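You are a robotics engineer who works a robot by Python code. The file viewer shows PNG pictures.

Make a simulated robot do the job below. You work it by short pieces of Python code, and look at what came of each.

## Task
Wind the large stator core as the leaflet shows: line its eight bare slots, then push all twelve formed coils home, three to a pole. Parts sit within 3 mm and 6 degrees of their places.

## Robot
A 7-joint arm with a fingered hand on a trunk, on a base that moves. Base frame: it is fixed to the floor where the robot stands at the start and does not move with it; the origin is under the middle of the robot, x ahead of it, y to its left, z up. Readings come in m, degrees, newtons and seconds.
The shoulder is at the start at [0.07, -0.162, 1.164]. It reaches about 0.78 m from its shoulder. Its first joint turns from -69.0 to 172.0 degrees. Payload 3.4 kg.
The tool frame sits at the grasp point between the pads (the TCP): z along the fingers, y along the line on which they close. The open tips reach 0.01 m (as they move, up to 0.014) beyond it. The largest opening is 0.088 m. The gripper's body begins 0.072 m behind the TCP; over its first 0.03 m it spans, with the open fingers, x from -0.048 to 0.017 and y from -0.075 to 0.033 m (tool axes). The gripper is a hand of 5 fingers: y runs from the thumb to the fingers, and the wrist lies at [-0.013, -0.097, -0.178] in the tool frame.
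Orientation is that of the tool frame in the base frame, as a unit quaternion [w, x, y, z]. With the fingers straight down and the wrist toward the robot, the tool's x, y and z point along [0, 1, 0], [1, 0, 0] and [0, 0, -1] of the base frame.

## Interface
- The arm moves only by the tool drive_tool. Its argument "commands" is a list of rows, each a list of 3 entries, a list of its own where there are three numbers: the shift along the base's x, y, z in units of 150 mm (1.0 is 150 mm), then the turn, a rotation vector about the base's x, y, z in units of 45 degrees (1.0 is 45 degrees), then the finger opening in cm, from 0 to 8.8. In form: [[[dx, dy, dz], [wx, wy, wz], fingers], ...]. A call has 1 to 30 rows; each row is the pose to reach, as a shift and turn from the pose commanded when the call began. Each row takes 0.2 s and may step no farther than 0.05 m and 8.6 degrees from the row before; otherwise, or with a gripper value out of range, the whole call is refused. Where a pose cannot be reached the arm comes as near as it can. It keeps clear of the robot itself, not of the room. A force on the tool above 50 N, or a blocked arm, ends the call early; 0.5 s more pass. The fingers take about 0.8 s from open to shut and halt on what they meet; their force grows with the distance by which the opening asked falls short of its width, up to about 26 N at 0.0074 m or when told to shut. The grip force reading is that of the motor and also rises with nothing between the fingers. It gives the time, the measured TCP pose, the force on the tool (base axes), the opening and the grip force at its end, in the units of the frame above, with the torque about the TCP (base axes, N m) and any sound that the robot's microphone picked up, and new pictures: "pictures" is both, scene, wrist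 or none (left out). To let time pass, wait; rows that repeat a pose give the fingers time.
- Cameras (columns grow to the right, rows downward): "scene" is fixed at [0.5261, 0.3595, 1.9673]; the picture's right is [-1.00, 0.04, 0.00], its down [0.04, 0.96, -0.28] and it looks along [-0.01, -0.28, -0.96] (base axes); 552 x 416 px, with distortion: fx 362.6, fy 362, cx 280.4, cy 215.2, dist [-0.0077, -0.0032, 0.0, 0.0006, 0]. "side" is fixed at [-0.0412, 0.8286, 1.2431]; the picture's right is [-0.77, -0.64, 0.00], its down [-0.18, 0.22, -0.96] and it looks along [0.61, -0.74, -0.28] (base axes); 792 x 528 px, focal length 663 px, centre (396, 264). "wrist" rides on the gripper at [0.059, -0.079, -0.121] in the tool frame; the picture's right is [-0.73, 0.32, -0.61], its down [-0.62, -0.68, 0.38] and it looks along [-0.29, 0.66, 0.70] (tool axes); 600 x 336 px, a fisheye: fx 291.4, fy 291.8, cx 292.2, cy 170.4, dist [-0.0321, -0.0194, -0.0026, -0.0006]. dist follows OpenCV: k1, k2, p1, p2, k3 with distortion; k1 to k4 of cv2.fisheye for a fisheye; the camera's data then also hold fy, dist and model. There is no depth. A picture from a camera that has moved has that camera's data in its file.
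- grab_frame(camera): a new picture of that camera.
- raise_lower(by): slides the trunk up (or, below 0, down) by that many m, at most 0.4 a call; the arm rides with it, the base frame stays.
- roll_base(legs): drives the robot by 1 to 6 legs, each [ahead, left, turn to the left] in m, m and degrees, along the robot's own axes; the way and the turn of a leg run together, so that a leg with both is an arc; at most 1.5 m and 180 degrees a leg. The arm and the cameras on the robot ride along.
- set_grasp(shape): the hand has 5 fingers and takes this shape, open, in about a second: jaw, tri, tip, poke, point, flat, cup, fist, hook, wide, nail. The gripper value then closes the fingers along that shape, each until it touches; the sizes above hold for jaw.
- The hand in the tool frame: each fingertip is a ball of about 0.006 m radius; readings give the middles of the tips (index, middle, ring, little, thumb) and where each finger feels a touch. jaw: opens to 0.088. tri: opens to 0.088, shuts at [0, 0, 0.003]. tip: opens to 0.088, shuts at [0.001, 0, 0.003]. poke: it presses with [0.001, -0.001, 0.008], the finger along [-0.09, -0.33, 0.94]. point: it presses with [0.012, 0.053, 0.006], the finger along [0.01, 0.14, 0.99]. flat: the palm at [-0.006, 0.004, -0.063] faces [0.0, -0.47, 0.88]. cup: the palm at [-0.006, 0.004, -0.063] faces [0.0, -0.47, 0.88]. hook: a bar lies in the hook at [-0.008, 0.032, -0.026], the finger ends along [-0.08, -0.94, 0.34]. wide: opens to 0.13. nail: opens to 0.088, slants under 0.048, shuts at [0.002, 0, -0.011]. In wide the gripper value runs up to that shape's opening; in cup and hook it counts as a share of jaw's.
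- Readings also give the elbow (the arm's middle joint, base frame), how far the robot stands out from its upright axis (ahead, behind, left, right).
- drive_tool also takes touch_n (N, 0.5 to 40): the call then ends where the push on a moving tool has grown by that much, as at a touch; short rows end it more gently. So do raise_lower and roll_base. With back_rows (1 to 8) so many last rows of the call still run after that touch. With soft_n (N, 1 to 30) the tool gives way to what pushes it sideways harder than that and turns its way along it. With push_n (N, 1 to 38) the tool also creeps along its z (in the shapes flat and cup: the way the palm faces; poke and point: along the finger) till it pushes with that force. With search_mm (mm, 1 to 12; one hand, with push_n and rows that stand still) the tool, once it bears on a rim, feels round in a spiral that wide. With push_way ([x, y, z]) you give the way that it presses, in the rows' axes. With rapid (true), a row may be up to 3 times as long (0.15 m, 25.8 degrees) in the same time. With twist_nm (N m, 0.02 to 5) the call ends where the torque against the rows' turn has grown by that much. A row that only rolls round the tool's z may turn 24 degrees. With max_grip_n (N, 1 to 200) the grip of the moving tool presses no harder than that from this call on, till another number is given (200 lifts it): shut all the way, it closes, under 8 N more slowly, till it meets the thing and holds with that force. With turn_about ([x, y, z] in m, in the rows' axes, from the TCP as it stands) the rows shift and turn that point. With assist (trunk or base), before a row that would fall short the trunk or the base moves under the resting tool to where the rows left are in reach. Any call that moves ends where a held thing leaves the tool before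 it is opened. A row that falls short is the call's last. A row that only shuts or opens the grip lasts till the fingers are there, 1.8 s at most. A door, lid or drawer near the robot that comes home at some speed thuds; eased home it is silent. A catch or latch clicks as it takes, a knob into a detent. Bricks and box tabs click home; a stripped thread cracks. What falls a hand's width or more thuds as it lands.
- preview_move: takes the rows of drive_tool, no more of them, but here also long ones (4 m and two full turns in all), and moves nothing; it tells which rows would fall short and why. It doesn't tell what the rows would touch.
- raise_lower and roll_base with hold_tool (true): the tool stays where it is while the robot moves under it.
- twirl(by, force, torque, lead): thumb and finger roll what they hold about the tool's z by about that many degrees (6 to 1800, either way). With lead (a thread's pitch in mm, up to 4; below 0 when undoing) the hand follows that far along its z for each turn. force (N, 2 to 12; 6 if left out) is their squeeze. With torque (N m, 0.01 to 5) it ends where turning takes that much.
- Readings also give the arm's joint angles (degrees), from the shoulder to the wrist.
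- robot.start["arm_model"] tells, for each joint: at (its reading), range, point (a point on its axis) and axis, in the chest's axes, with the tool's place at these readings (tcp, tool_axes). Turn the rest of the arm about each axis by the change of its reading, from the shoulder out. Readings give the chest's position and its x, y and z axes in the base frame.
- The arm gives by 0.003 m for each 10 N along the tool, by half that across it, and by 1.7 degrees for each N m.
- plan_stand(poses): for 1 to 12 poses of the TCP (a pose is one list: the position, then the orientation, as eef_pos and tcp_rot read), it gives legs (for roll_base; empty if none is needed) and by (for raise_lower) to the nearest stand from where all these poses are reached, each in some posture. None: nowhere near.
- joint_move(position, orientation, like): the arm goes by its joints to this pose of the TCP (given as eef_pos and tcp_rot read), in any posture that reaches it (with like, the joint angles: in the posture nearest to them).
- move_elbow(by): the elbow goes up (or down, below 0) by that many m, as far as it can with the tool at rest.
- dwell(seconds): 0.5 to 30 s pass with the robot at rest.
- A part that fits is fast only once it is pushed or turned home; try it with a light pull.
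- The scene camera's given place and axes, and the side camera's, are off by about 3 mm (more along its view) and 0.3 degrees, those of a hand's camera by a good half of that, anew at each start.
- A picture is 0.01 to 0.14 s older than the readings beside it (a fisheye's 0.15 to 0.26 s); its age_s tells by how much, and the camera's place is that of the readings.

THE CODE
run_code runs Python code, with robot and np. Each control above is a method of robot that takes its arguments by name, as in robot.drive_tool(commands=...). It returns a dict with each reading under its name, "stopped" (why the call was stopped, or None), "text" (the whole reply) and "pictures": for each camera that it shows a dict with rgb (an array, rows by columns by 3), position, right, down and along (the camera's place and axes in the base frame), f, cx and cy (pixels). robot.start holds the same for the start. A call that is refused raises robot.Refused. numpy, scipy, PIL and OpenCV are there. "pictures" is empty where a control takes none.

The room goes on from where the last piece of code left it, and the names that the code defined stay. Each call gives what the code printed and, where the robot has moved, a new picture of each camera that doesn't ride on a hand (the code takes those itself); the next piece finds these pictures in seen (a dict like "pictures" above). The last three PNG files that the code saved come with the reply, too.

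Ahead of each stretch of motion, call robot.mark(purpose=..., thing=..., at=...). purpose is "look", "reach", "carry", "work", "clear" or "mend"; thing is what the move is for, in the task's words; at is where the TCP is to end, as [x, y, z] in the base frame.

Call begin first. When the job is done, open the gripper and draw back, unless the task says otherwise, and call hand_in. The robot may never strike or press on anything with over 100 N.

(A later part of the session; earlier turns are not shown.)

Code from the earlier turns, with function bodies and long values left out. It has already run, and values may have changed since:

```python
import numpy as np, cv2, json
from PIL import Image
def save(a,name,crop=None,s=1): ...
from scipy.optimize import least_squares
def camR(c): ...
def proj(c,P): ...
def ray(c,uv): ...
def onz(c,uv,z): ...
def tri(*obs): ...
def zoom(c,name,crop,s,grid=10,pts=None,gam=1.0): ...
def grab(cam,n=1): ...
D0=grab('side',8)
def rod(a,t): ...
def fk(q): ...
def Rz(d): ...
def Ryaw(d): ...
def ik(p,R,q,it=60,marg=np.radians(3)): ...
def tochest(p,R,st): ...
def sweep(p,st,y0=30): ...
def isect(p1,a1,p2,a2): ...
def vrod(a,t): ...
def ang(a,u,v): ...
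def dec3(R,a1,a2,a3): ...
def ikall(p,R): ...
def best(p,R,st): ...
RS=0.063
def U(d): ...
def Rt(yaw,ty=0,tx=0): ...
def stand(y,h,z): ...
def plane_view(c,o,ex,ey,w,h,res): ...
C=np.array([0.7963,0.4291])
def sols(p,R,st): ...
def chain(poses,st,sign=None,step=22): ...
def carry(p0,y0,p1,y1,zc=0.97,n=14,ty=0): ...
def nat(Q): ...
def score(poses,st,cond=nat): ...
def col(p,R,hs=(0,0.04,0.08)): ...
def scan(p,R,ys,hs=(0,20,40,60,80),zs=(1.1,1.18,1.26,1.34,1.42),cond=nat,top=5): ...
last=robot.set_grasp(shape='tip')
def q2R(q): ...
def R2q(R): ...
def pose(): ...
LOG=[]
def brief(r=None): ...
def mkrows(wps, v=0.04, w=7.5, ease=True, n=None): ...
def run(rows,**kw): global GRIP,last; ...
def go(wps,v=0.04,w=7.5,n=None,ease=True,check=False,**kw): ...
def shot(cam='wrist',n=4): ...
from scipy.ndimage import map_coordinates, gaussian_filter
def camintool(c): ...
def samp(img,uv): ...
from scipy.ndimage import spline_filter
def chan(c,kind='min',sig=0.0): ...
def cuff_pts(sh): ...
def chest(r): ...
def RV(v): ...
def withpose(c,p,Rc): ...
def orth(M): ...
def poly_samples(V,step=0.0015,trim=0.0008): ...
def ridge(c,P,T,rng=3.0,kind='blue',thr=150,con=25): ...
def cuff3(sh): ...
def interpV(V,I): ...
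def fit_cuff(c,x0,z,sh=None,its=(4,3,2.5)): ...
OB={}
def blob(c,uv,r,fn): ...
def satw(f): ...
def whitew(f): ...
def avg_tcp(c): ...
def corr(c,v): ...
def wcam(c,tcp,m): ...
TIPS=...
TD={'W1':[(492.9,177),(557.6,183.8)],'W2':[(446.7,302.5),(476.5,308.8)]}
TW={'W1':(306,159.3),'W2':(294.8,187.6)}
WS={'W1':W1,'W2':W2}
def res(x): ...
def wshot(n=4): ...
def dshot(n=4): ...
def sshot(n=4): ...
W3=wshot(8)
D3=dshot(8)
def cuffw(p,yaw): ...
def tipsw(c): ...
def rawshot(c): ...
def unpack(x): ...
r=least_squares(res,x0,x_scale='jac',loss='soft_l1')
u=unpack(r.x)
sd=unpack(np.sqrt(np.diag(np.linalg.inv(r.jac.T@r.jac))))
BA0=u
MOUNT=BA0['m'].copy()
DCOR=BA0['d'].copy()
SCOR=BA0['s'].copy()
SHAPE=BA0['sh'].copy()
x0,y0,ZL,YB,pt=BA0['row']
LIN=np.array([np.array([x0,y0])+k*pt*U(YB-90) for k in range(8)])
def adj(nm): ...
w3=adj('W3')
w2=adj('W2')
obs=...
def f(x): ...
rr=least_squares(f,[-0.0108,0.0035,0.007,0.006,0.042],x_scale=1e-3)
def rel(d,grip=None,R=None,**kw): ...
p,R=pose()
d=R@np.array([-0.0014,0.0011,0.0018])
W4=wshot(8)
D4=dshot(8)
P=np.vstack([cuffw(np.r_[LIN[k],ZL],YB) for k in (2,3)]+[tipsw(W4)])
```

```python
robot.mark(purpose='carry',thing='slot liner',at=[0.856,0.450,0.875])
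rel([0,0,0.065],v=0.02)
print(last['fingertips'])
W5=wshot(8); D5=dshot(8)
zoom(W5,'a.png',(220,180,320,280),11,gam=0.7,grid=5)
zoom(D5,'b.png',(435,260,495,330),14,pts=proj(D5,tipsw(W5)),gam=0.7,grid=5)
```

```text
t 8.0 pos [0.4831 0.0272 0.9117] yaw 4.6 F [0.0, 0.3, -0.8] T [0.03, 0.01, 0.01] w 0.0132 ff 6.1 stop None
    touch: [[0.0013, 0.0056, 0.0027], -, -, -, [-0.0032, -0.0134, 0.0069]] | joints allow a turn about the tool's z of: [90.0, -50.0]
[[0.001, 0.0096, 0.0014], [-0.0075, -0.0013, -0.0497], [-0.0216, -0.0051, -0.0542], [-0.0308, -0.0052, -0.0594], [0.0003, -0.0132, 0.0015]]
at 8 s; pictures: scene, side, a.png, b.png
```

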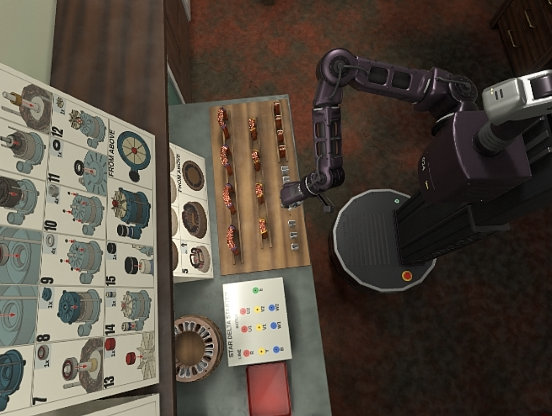

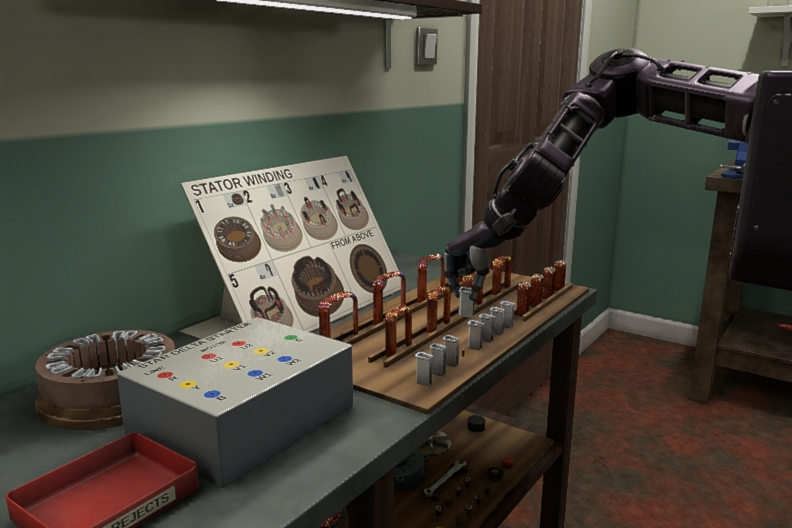

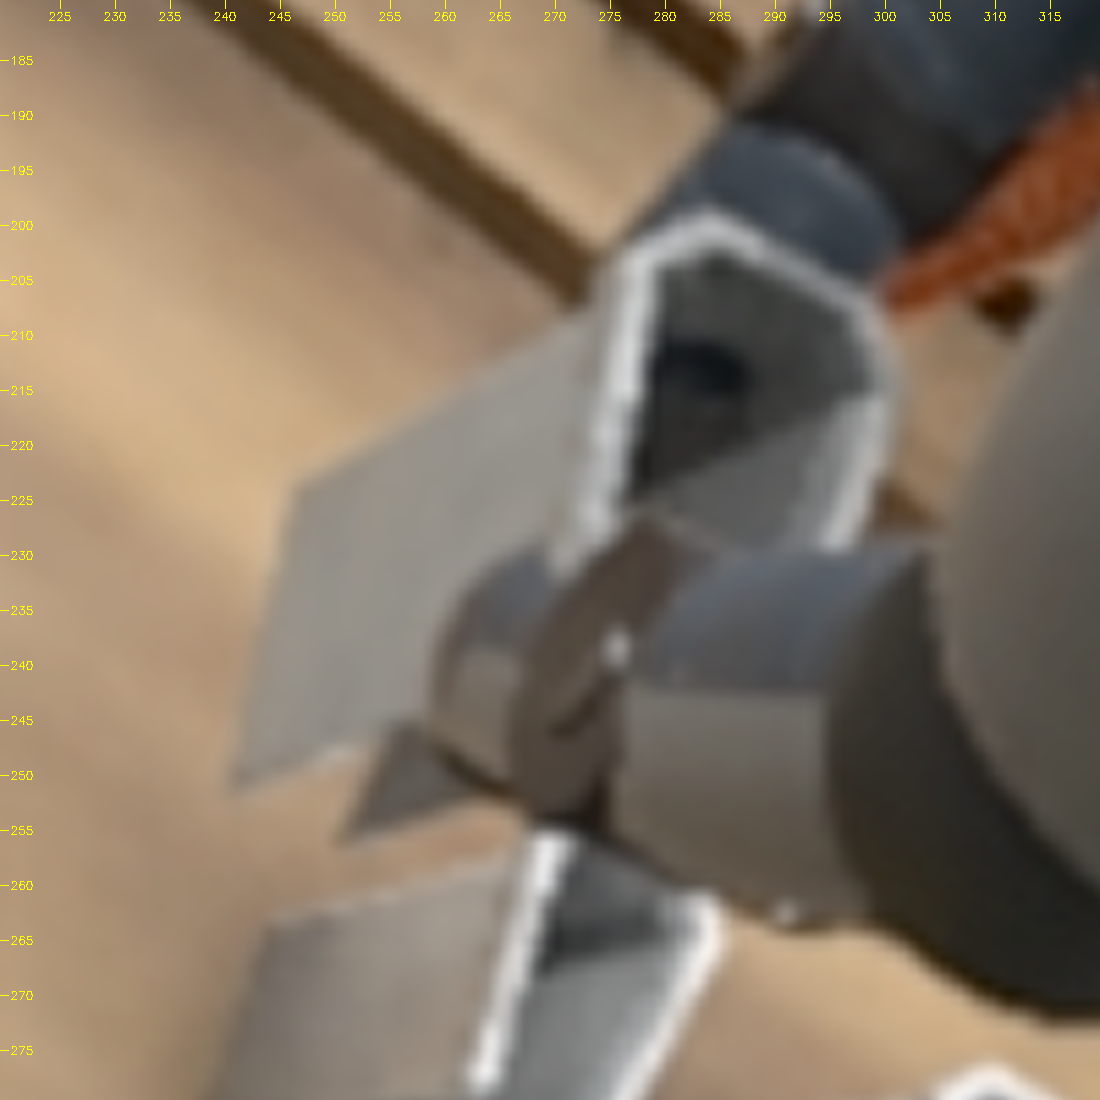

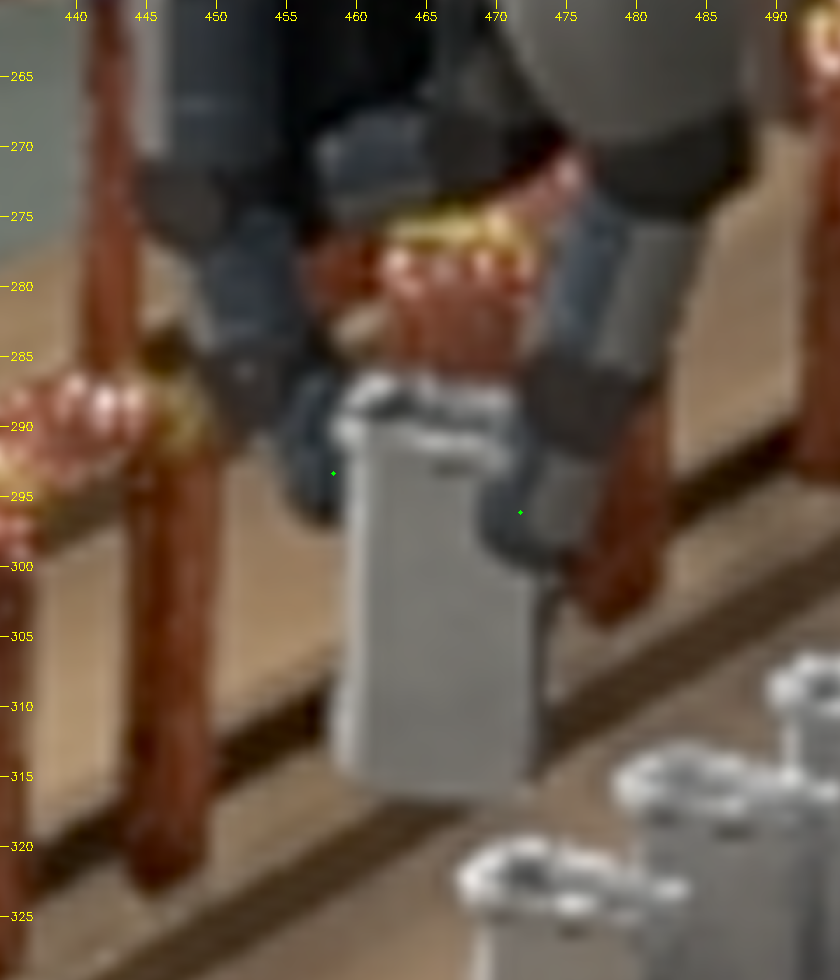

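```python
def colsol(p,R,st,dz=0.07,cond=None):
    # postures at the low pose that also carry on to dz above it
    a=sols(np.array(p),R,st); b=sols(np.array(p)+[0,0,dz],R,st)
    if a is None or b is None: return None
    D=np.abs(a[0][:,None]-b[0][None]).max(2); V=np.where(D<30,b[2][None]-0.05*D,-1); j=V.argmax(1); m=np.minimum(V.max(1),a[2])
    Q=b[0][j]; E=b[1][j]; ok=m>0
    if cond is not None: ok&=cond(Q)
    if not ok.any(): return None
    return Q[ok],E[ok],m[ok]
def pair(pk,pl,st,st2=None,cond=nat,lam=0.1):
    a=colsol(*pk,st,cond=cond); b=colsol(*pl,st2 or st,cond=cond)
    if a is None or b is None: return -99,-1,None,None
    D=np.abs(a[0][:,None]-b[0][None]).max(2); M=np.minimum(np.minimum(a[2][:,None],b[2][None]),25); S=M-lam*D
    i,j=np.unravel_index(S.argmax(),S.shape); return S[i,j],M[i,j],a[0][i],b[0][j]
def slotp(ph,z=0.88): return np.r_[C+RS*U(ph),z]
JP=[((np.r_[LIN[i],0.85],Ryaw(94.5)),(slotp(ph),Ryaw(ph+90))) for i,ph in ((0,-25.9),(1,-70.9),(2,-115.9))]
JM=[((np.r_[LIN[i],0.85],Ryaw(-85.5)),(slotp(ph),Ryaw(ph-90))) for i,ph in ((4,64.1),(5,109.1),(6,154.1),(7,199.1))]
out=[]
for y in (0.25,0.3,0.35,0.4,0.45,0.5):
  for h in (10,20,30,45,60):
    for z in (1.164,1.22,1.28):
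        st=stand(y,h,z); a=[pair(*j,st) for j in JP]; b=[pair(*j,st) for j in JM]
        c=colsol(slotp(19.1),Ryaw(27),st,cond=nat)
        out.append((min(x[0] for x in a),min(x[0] for x in b),y,h,z,[(int(x[0]),int(x[1])) for x in a+b],-1 if c is None else int(c[2].max())))
for key in (0,1):
    out.sort(key=lambda o:-o[key])
    for o in out[:8]: print(o[2:])
    print()
```

```text
(0.4, 45, 1.164, [(7, 18), (9, 19), (5, 17), (0, 8), (7, 21), (11, 24), (3, 13)], 33)
(0.3, 30, 1.22, [(1, 10), (8, 15), (1, 11), (-9, 0), (-2, 5), (-2, 11), (5, 18)], 38)
(0.35, 30, 1.22, [(9, 17), (16, 24), (0, 11), (-2, 7), (5, 13), (5, 19), (12, 23)], 38)
(0.4, 30, 1.22, [(17, 25), (16, 25), (0, 10), (6, 15), (14, 22), (9, 24), (11, 20)], 39)
(0.45, 30, 1.22, [(16, 23), (15, 25), (0, 11), (7, 15), (17, 24), (9, 25), (8, 17)], 40)
(0.3, 60, 1.164, [(4, 13), (10, 19), (0, 13), (-5, 2), (0, 10), (6, 18), (8, 24)], 28)
(0.35, 45, 1.164, [(4, 15), (6, 18), (0, 11), (-3, 5), (1, 13), (9, 19), (2, 11)], 33)
(0.4, 45, 1.28, [(15, 25), (16, 25), (0, 12), (1, 14), (4, 24), (13, 25), (0, 14)], 47)

(0.45, 30, 1.22, [(16, 23), (15, 25), (0, 11), (7, 15), (17, 24), (9, 25), (8, 17)], 40)
(0.4, 30, 1.22, [(17, 25), (16, 25), (0, 10), (6, 15), (14, 22), (9, 24), (11, 20)], 39)
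(0.45, 20, 1.22, [(-99, -1), (16, 25), (3, 14), (7, 17), (17, 25), (10, 25), (5, 15)], 41)
(0.5, 30, 1.28, [(-99, -1), (-9, 2), (-3, 9), (11, 18), (13, 20), (7, 25), (5, 15)], 43)
(0.4, 20, 1.22, [(-99, -1), (16, 25), (3, 14), (4, 15), (13, 21), (9, 25), (7, 18)], 40)
(0.4, 60, 1.164, [(-1, 8), (-3, 4), (-6, 4), (4, 14), (16, 25), (11, 24), (4, 13)], 44)
(0.5, 45, 1.28, [(-99, -1), (-7, 3), (-99, -1), (7, 19), (11, 21), (9, 23), (4, 15)], 51)
(0.35, 45, 1.28, [(17, 25), (16, 25), (-5, 7), (3, 16), (6, 20), (11, 25), (10, 25)], 45)
at 8 s; pictures: none, as the robot has not moved
```

```python
def base():
    return np.array(last['robot x, y, heading'],float)
def leg(x,y,h):
    b=base(); d=Rz(b[2])[:2,:2].T@(np.array([x,y])-b[:2]); th=np.radians(h-b[2])
    if abs(th)>1e-4: d=np.linalg.solve(np.array([[np.sin(th),-(1-np.cos(th))],[1-np.cos(th),np.sin(th)]])/th,d)
    return [float(d[0]),float(d[1]),float(np.degrees(th))]
def note(r):
    global last
    last=r; LOG.append({k:v for k,v in r.items() if k!='pictures'}); brief()
note(robot.raise_lower(by=0.055))
L=leg(0.135,0.42,30); print(L)
note(robot.roll_base(legs=[L])); print(last['robot x, y, heading'],last['chest position'],last['joint angles'],last['elbow'])
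W6=wshot(4); zoom(W6,'a.png',(0,0,600,336),2.4,grid=40,gam=0.8)
```

```text
t 9.2 pos [0.4846 0.0274 0.9656] yaw 4.6 F [-0.4, -0.5, -0.1] T [-0.01, -0.03, -0.01] w 0.0125 ff 6.0 stop None
    touch: [[-0.0007, 0.0078, 0.003], -, -, -, [-0.0025, -0.0133, 0.0083]]
[0.24204529415969314, 0.37627643265342287, 29.9]
t 12.6 pos [0.5495 0.6872 0.9671] yaw 34.3 F [0.6, -0.6, -0.2] T [-0.02, -0.01, 0.01] w 0.011 ff 6.6 stop None
    touch: [[-0.0005, 0.0055, 0.0028], -, -, -, [0.0014, -0.014, 0.0083]]
[0.1456, 0.4235, 29.8] [0.1453, 0.4237, 1.2258] [102.1, 15.4, -121.1, 112.0, 49.8, -65.7, 108.0] [0.5737, 0.4184, 1.2756]
at 13 s; pictures: scene, side, a.png
```

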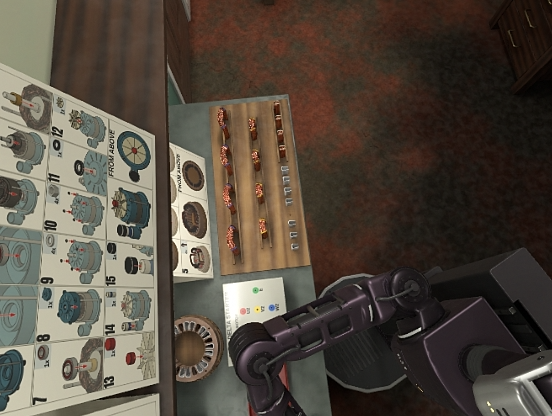

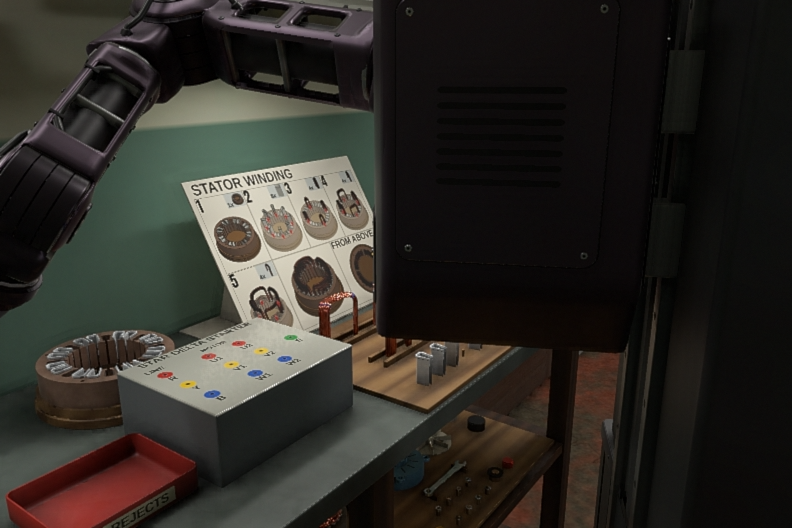

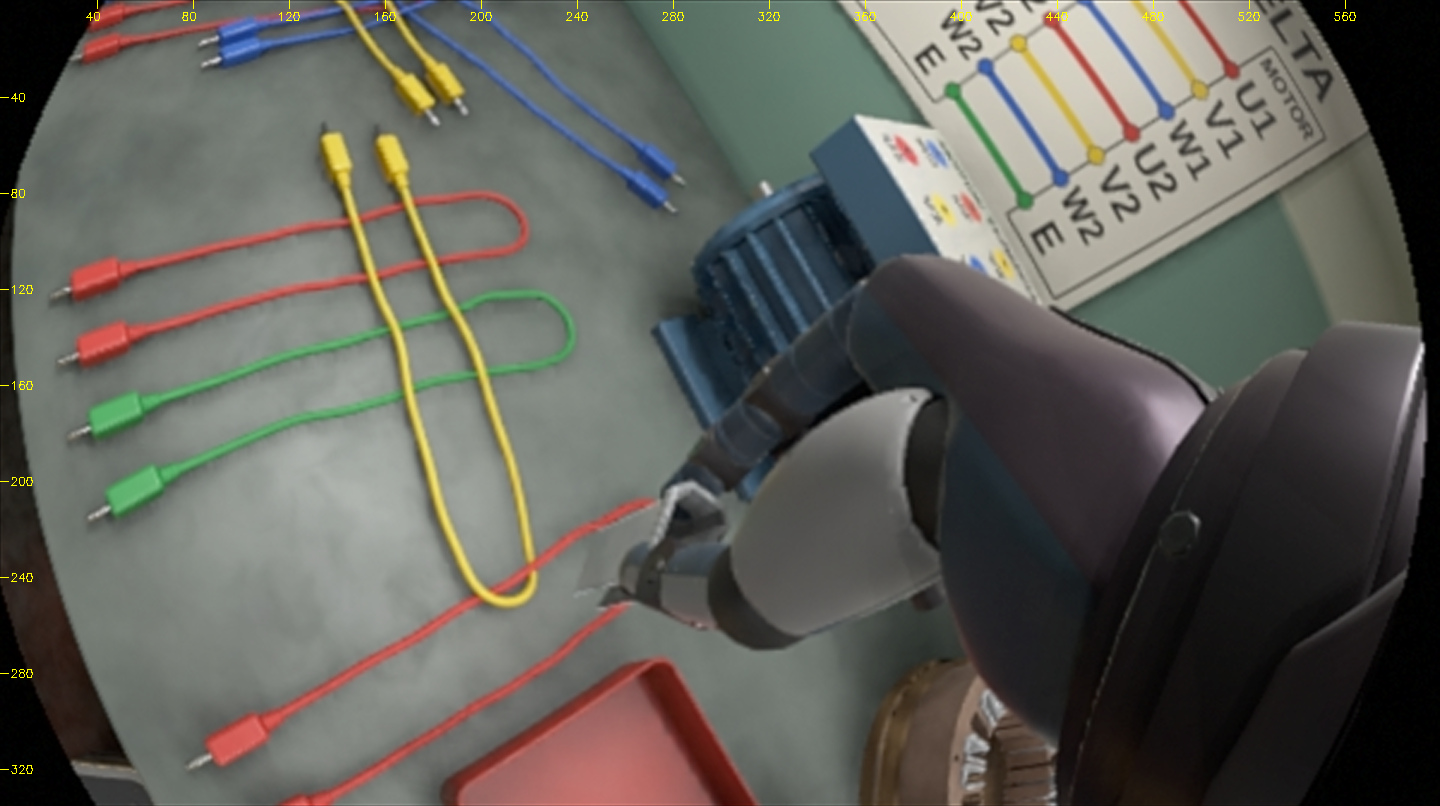

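```python
tg=np.r_[C+RS*U(19.1),0.922]
rows=mkrows([(np.r_[tg[:2]-[0.03,-0.02],0.955],Ryaw(27),None),(tg,Ryaw(27),None)],v=0.042)
pr=robot.preview_move(commands=rows); print(pr['text'][:200])
if 'every row is in reach' in pr['text']:
    run(rows,max_grip_n=3.5); print(last['joint angles'],last['elbow'],last['chest position'])
    W7=wshot(8); D7=dshot(8); zoom(W7,'a.png',(0,0,600,336),2.4,grid=40,gam=0.8)
    zoom(W7,'b.png',(130,150,340,336),6,gam=0.8); zoom(D7,'c.png',(30,270,180,400),8,gam=0.7)
```

```text
every row is in reach
fingertips at the last pose, as now bent (base frame): [[0.864, 0.456, 0.919], [0.857, 0.443, 0.972], [0.862, 0.43, 0.977], [0.865, 0.42, 0.981], [0.845, 0.445, 0.92]]
t 15.1 pos [0.8548 0.4512 0.9228] yaw 27.2 F [0.3, -1.4, -0.6] T [-0.02, -0.03, -0.01] w 0.0104 ff 3.4 stop None
    touch: [[0.0011, 0.0061, 0.0036], -, -, -, [0.0017, -0.0148, 0.0074]] | joints allow a turn about the tool's z of: [90.0, 0.0]
[91.6, 47.4, -121.3, 66.2, 82.4, -29.3, 33.5] [0.5845, 0.2464, 1.2122] [0.1451, 0.4238, 1.2214]
at 15 s; pictures: scene, side, a.png, b.png, c.png
```

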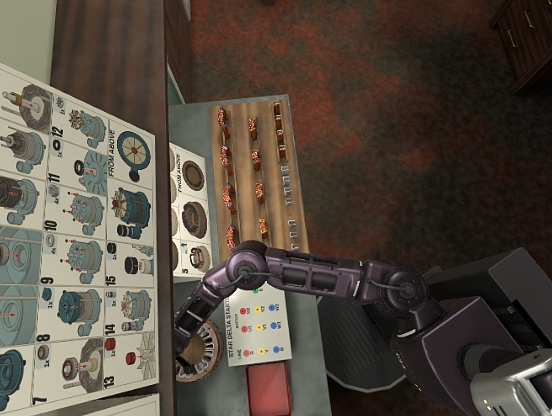

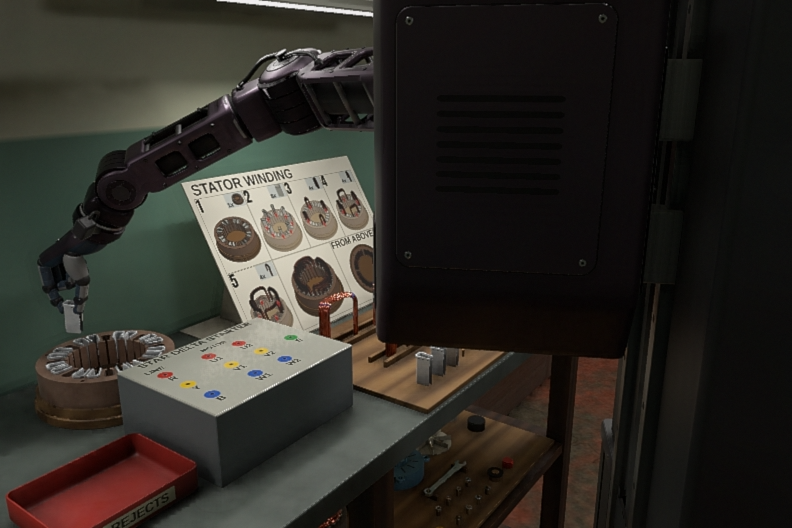

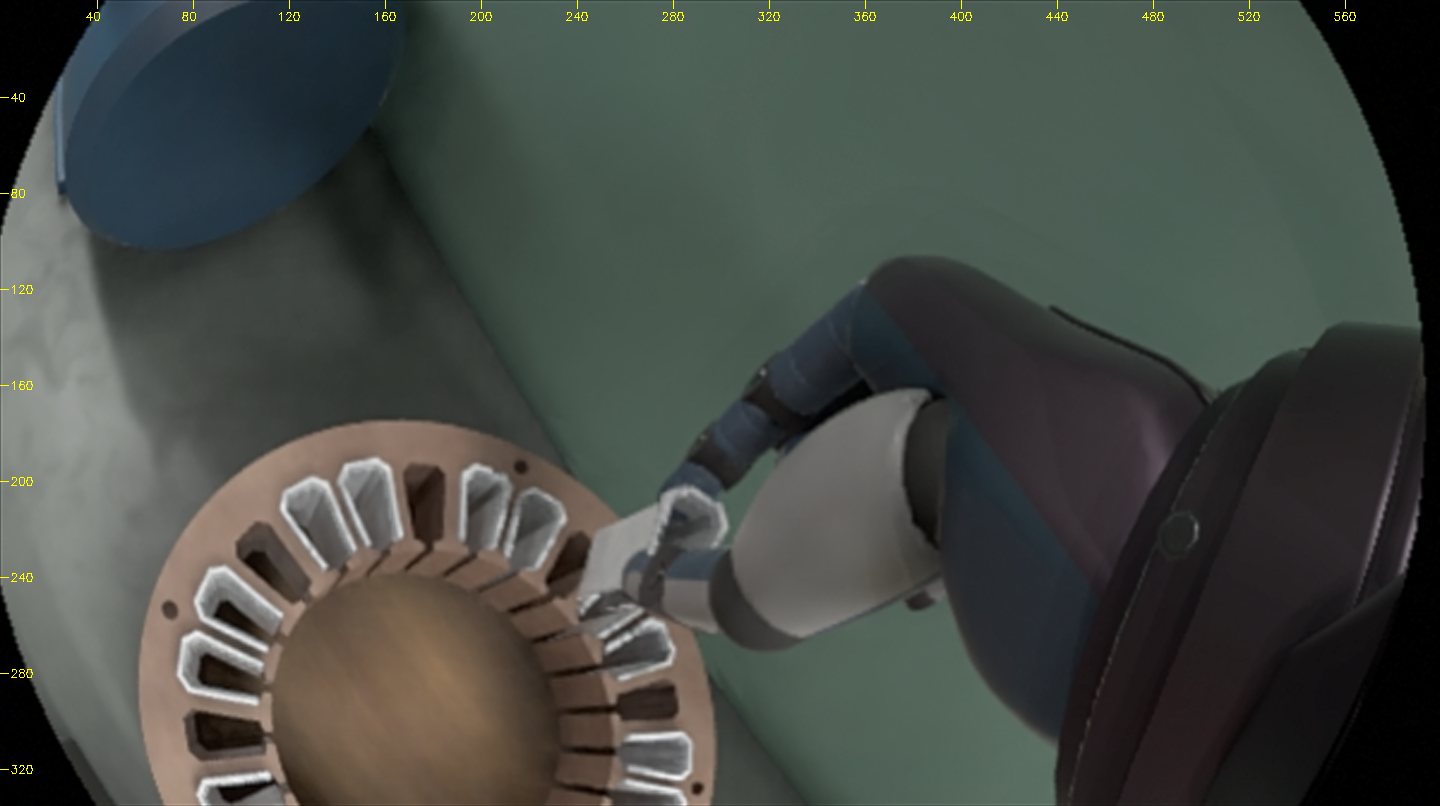

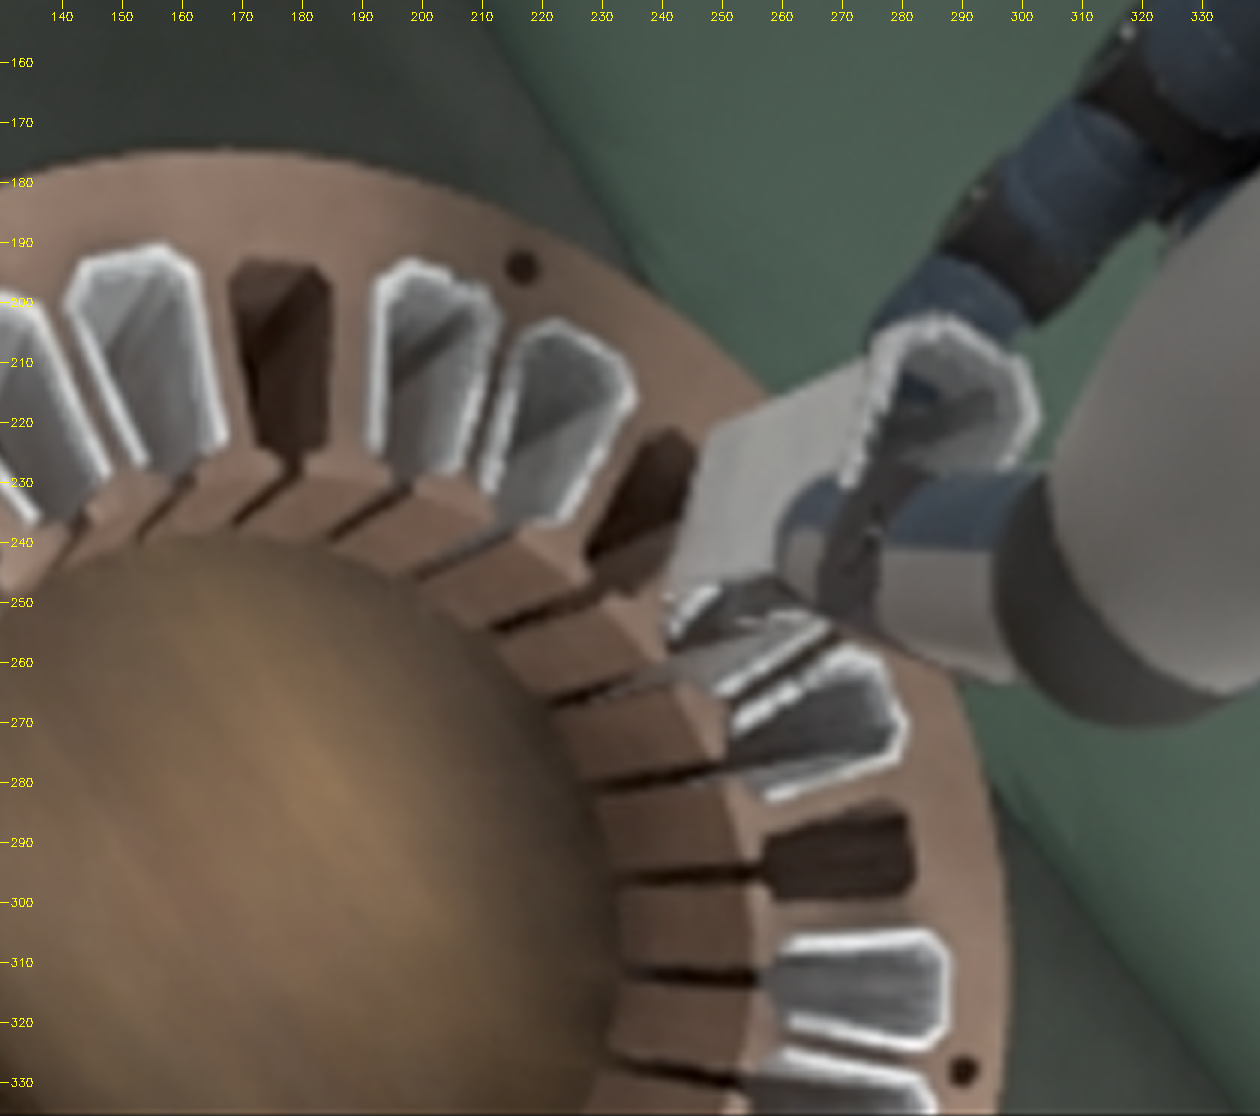

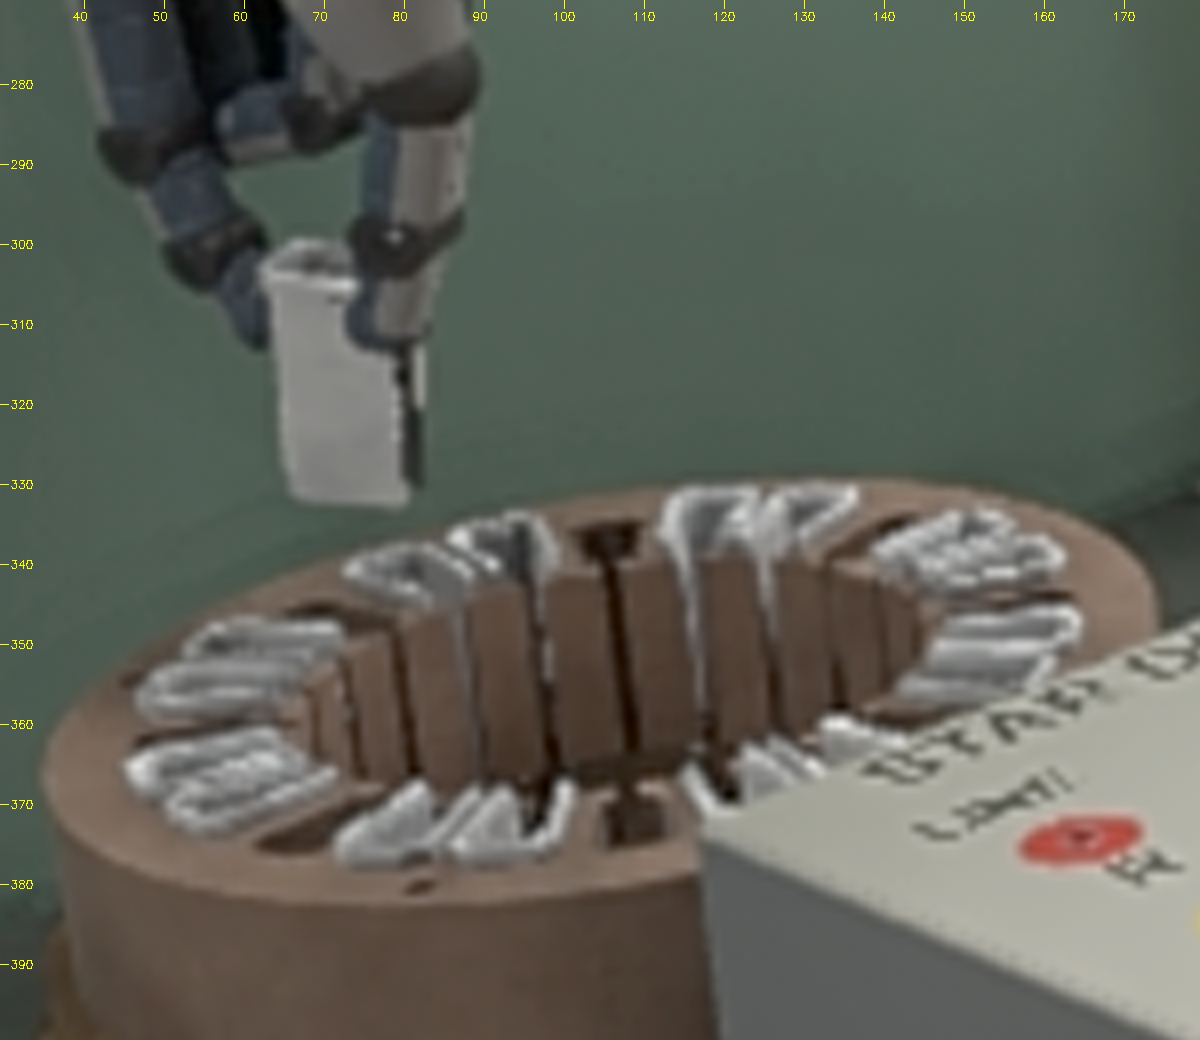

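```python
# slot k at angle A0+15k ; bare slots are k%3==0 at first
LINED=set(k for k in range(24) if k%3)
CS_,CT_,CI_=poly_samples(cuff3(SHAPE),step=0.002,trim=0.001)
def ring_pts(x,ks,RC):
    P=[];T=[]
    for k in ks:
        Rk=Rz(x[3]+15*k); P.append((CS_+[RC,0,0])@Rk.T+x[:3]); T.append(CT_@Rk.T)
    return np.vstack(P),np.vstack(T)
def inimg(c,uv,m=4):
    h,w=c['rgb'].shape[:2]; return (uv[:,0]>m)&(uv[:,0]<w-1-m)&(uv[:,1]>m)&(uv[:,1]<h-1-m)
def ring_score(c,x,RC,ks):
    P,T=ring_pts(x,ks,RC); uv=proj(c,P); ok=inimg(c,uv); return samp(chan(c,'blue',1.0),uv[ok]).mean()
def fit_ring(c,x0,RC,ks=None,free_rc=False,mask=None,coarse=True):
    ks=sorted(LINED) if ks is None else ks; x=np.array(x0,float)
    if coarse:
        g=np.arange(-0.005,0.0051,0.001); b=max((ring_score(c,x+[dx,dy,dz,0],RC,ks),dx,dy,dz) for dx in g for dy in g for dz in (-0.002,0,0.002)); x[:3]+=b[1:]
    for rg in (2.5,2,2):
        P,T=ring_pts(x,ks,RC); uv,n,ok=ridge(c,P,T,rg,thr=120,con=15); ok&=inimg(c,uv)
        if mask is not None: ok&=~mask(uv)
        def f(y): return ((proj(c,ring_pts(y[:4],ks,y[4] if free_rc else RC)[0][ok])-uv[ok])*n[ok]).sum(1)
        r=least_squares(f,np.r_[x,RC] if free_rc else x,loss='cauchy',f_scale=0.3,x_scale='jac'); x=r.x[:4]
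        if free_rc: RC=r.x[4]
    return x,RC,uv[ok],np.median(np.abs(r.fun))
x,RC,uv,e=fit_ring(W7,[C[0],C[1],0.865,19.1],0.0635,free_rc=True); print(x,RC,len(uv),e)
ST=x.copy()
zoom(W7,'a.png',(50,165,310,336),5,pts=proj(W7,ring_pts(x,sorted(LINED),RC)[0]),gam=0.8)
zoom(D7,'b.png',(30,320,180,400),8,pts=proj(D7,ring_pts(x,sorted(LINED),RC)[0][::2]),gam=0.7)
# dots give the top face
def darkw(f):
    g=f.mean(-1); return np.clip((np.median(g[[0,-1]])-g-8)/30,0,1)
dots=[blob(W7,uv,4.5,darkw) for uv in ((216.7,194.5),(70.5,254),(290.3,328.3))]
def f(y): return np.concatenate([proj(W7,np.r_[x[:2]+y[0]*U(x[3]+22.5+a),x[2]-y[1]])[0]-d for a,d in zip((0,90,-90),dots)])
rr=least_squares(f,[0.081,0.003],x_scale=1e-3); print(rr.x,rr.fun); RDOT,HC=rr.x
im=plane_view(W7,np.r_[x[:2]+0.045*U(x[3]+45)+0.04*U(x[3]+135),x[2]-HC],np.r_[U(x[3]+45),0],np.r_[U(x[3]-45),0],0.05,0.08,0.00007)
Image.fromarray(im).save('c.png')
```

```text
[ 0.8022  0.4306  0.8625 18.9653] 0.06469513564666911 226 0.10219798086252503
[0.0822 0.0035] [-0.0244  0.2998 -0.2215  0.2358  0.182   0.3033]
at 15 s; pictures: a.png, b.png, c.png
```

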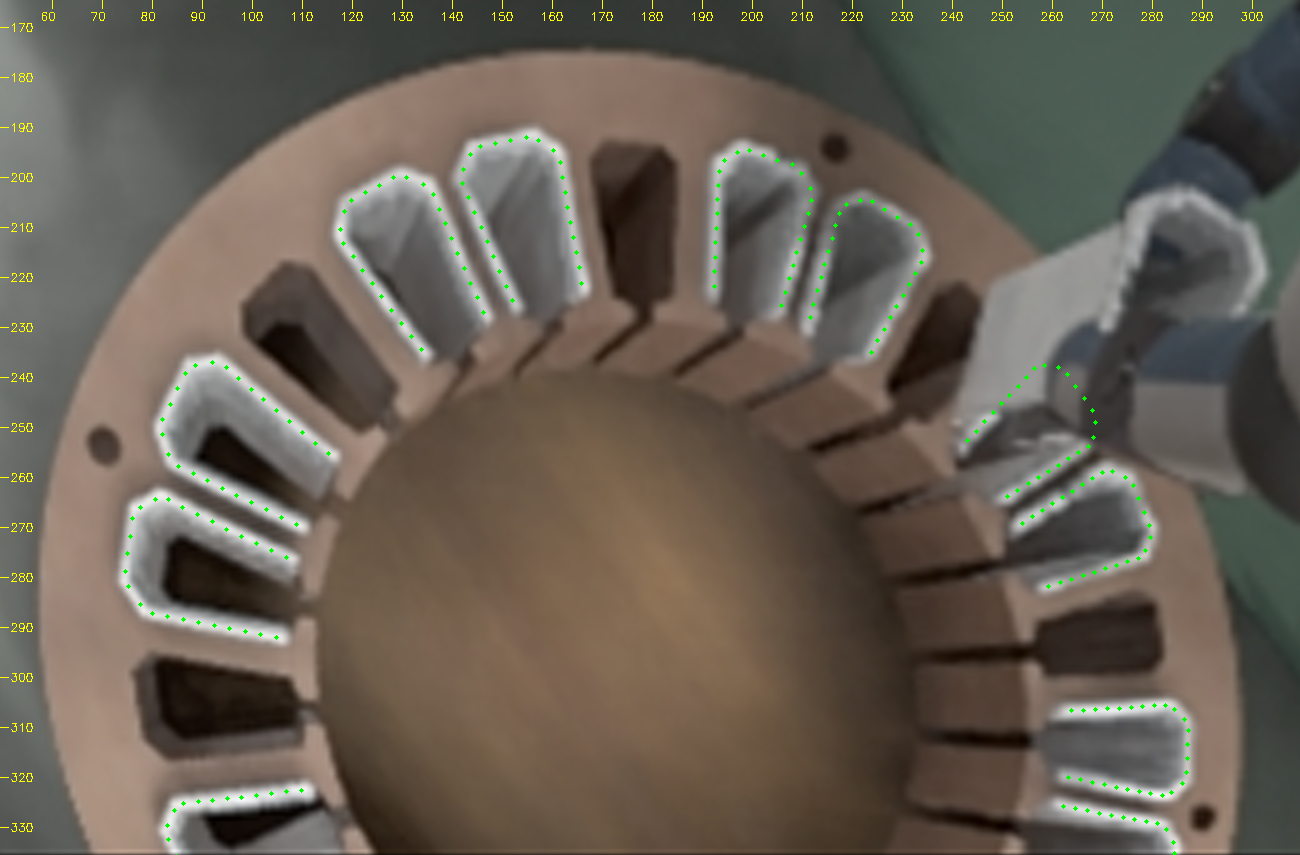

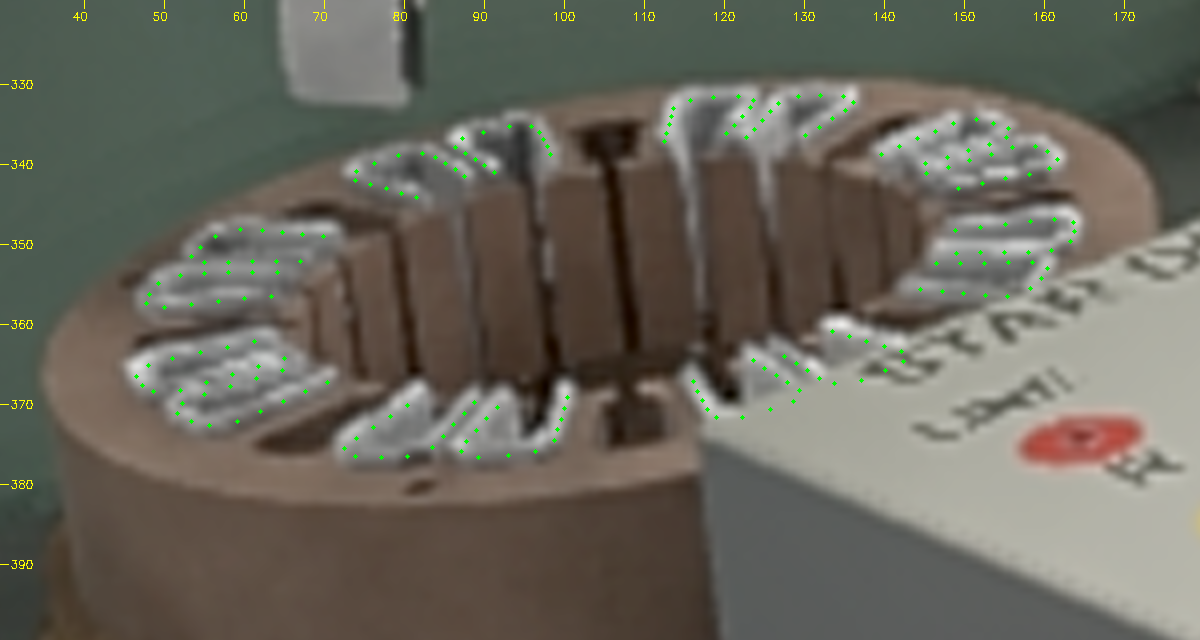

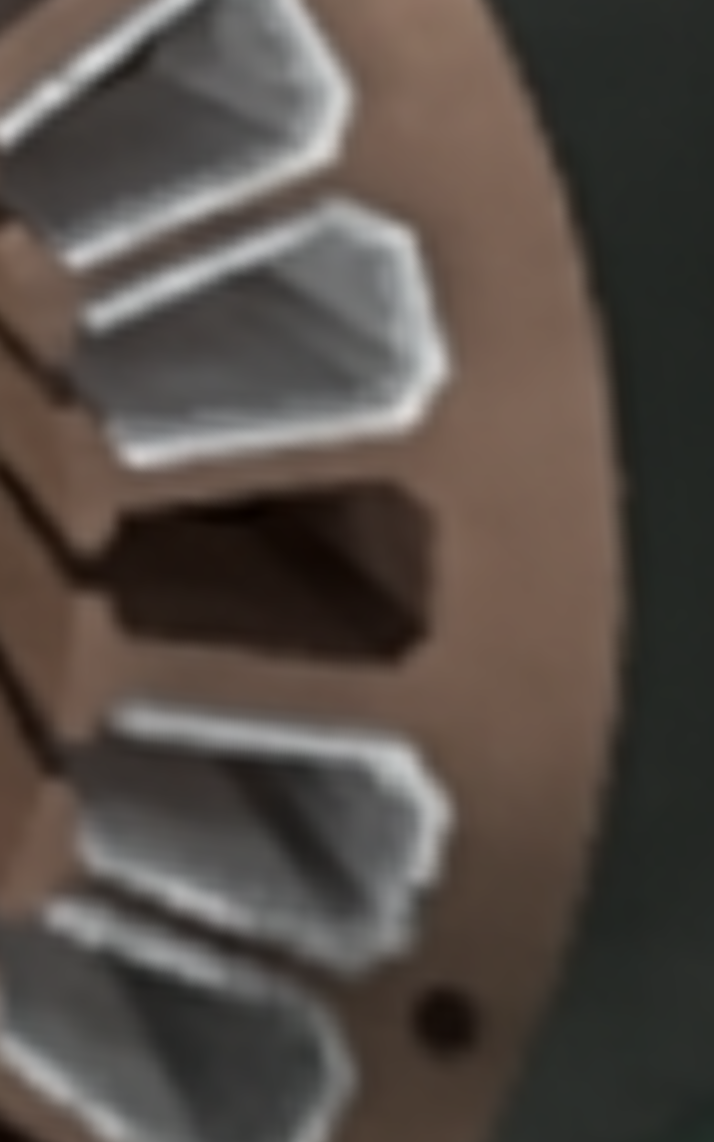

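```python
def rgbs(c,sig=0.5):
    k='_rgb'+str(sig)
    if k not in c: c[k]=[spline_filter(gaussian_filter(c['f32'][...,i],sig).astype(np.float64),3) for i in range(3)]
    return c[k]
def edge(c,P,T,rng=2.5,thr=5,near=0.0):
    uv=proj(c,P); t=proj(c,P+T*1e-4)-uv; t/=np.linalg.norm(t,axis=1)[:,None]+1e-12; n=np.c_[-t[:,1],t[:,0]]
    s=np.arange(-rng-0.1,rng+.11,0.1); X=uv[:,None]+s[None,:,None]*n[:,None]
    g=np.stack([(samp(ch,X)*2+samp(ch,X+t[:,None]*0.8)+samp(ch,X-t[:,None]*0.8))/4 for ch in rgbs(c)],-1)
    G=np.linalg.norm(g[:,2:]-g[:,:-2],axis=-1)/0.2/np.sqrt(3); s=s[1:-1]
    pk=np.zeros_like(G,bool); pk[:,1:-1]=(G[:,1:-1]>=G[:,2:])&(G[:,1:-1]>=G[:,:-2])
    sc=np.where(pk,G*np.exp(-near*(s/rng)**2),0); i=sc.argmax(1); st=G[np.arange(len(i)),i]; ok=(sc.max(1)>0)&(st>thr)&inimg(c,uv)
    return uv+s[i][:,None]*n,n,ok
WALL=np.array([-0.0111,0.0037,0.0073,0.00605,0.0099,0.0037,0.0424])
def wallV(w): return np.array([[w[0],w[1]],[w[2],w[3]],[w[4],w[5]],[w[4],-w[5]],[w[2],-w[3]],[w[0],-w[1]]])
def occ_walls(P,cam,V,ztop,zbot,eps=4e-4):
    d=cam-P; o=np.zeros(len(P),bool); dn=np.linalg.norm(d,axis=1)
    for i in range(len(V)-1):
        a,b=V[i],V[i+1]; e=b-a; den=d[:,0]*e[1]-d[:,1]*e[0]; den=np.where(np.abs(den)<1e-14,1e-14,den); q=a-P[:,:2]
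        t=(q[:,0]*e[1]-q[:,1]*e[0])/den; s=(q[:,0]*d[:,1]-q[:,1]*d[:,0])/den; z=P[:,2]+t*d[:,2]
        o|=(t*dn>eps)&(t<1)&(s>-0.06)&(s<1.06)&(z<ztop)&(z>zbot)
    return o
def liner_edges(w,cam):
    # samples (vertex i, vertex j, s, height share), in the liner's frame; cam in that frame
    V=wallV(w); L=[]; fac=[]
    for i in range(5):
        e=V[i+1]-V[i]; fac.append(np.sign(np.array([-e[1],e[0]])@(cam[:2]-V[i])))
        n=max(1,int(np.linalg.norm(e)/0.0015))
        L+=[(i,i+1,s,1.0,0) for s in ((np.arange(n)+0.5)/n)*0.84+0.08]
    for i in range(6):
        if i in (0,5) or fac[i-1]!=fac[i]: L+=[(i,i,0,h,1) for h in np.linspace(0.18,0.95,14)]
    L=np.array(L); P,T=liner_pts(w,L)
    o=occ_walls(P,cam,V,0.0,-w[6]+2e-4)|occ_walls(P,cam,cuff_pts(SHAPE)*[1.08,1.15],0.001,-0.003)
    return L[~o]
def liner_pts(w,L):
    V=wallV(w); i=L[:,0].astype(int); j=L[:,1].astype(int); P=np.c_[V[i]+(V[j]-V[i])*L[:,2:3],-w[6]*L[:,3]]
    T=np.where(L[:,4:5]>0,[[0,0,1.]],np.c_[V[j]-V[i],np.zeros(len(L))]); return P,T/np.linalg.norm(T,axis=1)[:,None]
def hand_spheres(tcp,tips):
    I,Th=tips[0],tips[4]; S=[]
    for s in np.linspace(0,1,14):
        S.append(np.r_[Th+s*np.array([0,-0.014,-0.04]),0.0082+0.002*s]); S.append(np.r_[I+s*np.array([0,0.018,-0.033]),0.0066+0.001*s])
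    for s in np.linspace(0,1,6): S.append(np.r_[Th+np.array([0,-0.014,-0.045])+s*np.array([0,-0.005,-0.03]),0.015])
    S=np.array(S); p,R=tcp; return np.c_[p+S[:,:3]@R.T,S[:,3]]
def occ_sph(P,cam,S):
    d=cam-P; d/=np.linalg.norm(d,axis=1)[:,None]; q=S[None,:,:3]-P[:,None]; t=np.maximum((q*d[:,None]).sum(-1),0)
    return (np.linalg.norm(q-t[...,None]*d[:,None],axis=-1)<S[None,:,3]).any(1)
w=WALL.copy(); RL=Rz(YB)
items=[(w2,k) for k in (0,1,2,3)]+[(w3,k) for k in (0,1,2,3)]
for rg in (2.5,2,1.5):
    E=[]
    for c,k in items:
        o=np.r_[LIN[k],ZL]; L=liner_edges(w,RL.T@(c['position']-o)); P,T=liner_pts(w,L); Pw=P@RL.T+o
        uv,n,ok=edge(c,Pw,T@RL.T,rg,thr=4,near=1); ok&=~occ_sph(Pw,c['position'],hand_spheres(c['tcp'],c['tips'])); E.append((c,o,L[ok],uv[ok],n[ok]))
    def f(x): return np.concatenate([((proj(c,liner_pts(x,L)[0]@RL.T+o)-uv)*n).sum(1) for c,o,L,uv,n in E]+[(x-WALL)/0.001])
    rr=least_squares(f,w,x_scale=1e-3,loss='cauchy',f_scale=0.4); w=rr.x
print(w*1000,np.median(np.abs(rr.fun)),len(rr.fun))
for nm,cc,crop in (('a',w2,(80,110,270,275)),('b',w3,(130,100,320,265))):
    zoom(cc,nm+'.png',crop,7,pts=np.vstack([proj(c,liner_pts(w,L)[0]@RL.T+o) for c,o,L,uv,n in E if c is cc]),gam=0.7)
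```

```text
[-11.7009   3.3055   6.9191   6.3456   9.3418   3.2828  44.2563] 0.302770016565607 466
at 15 s; pictures: a.png, b.png
```

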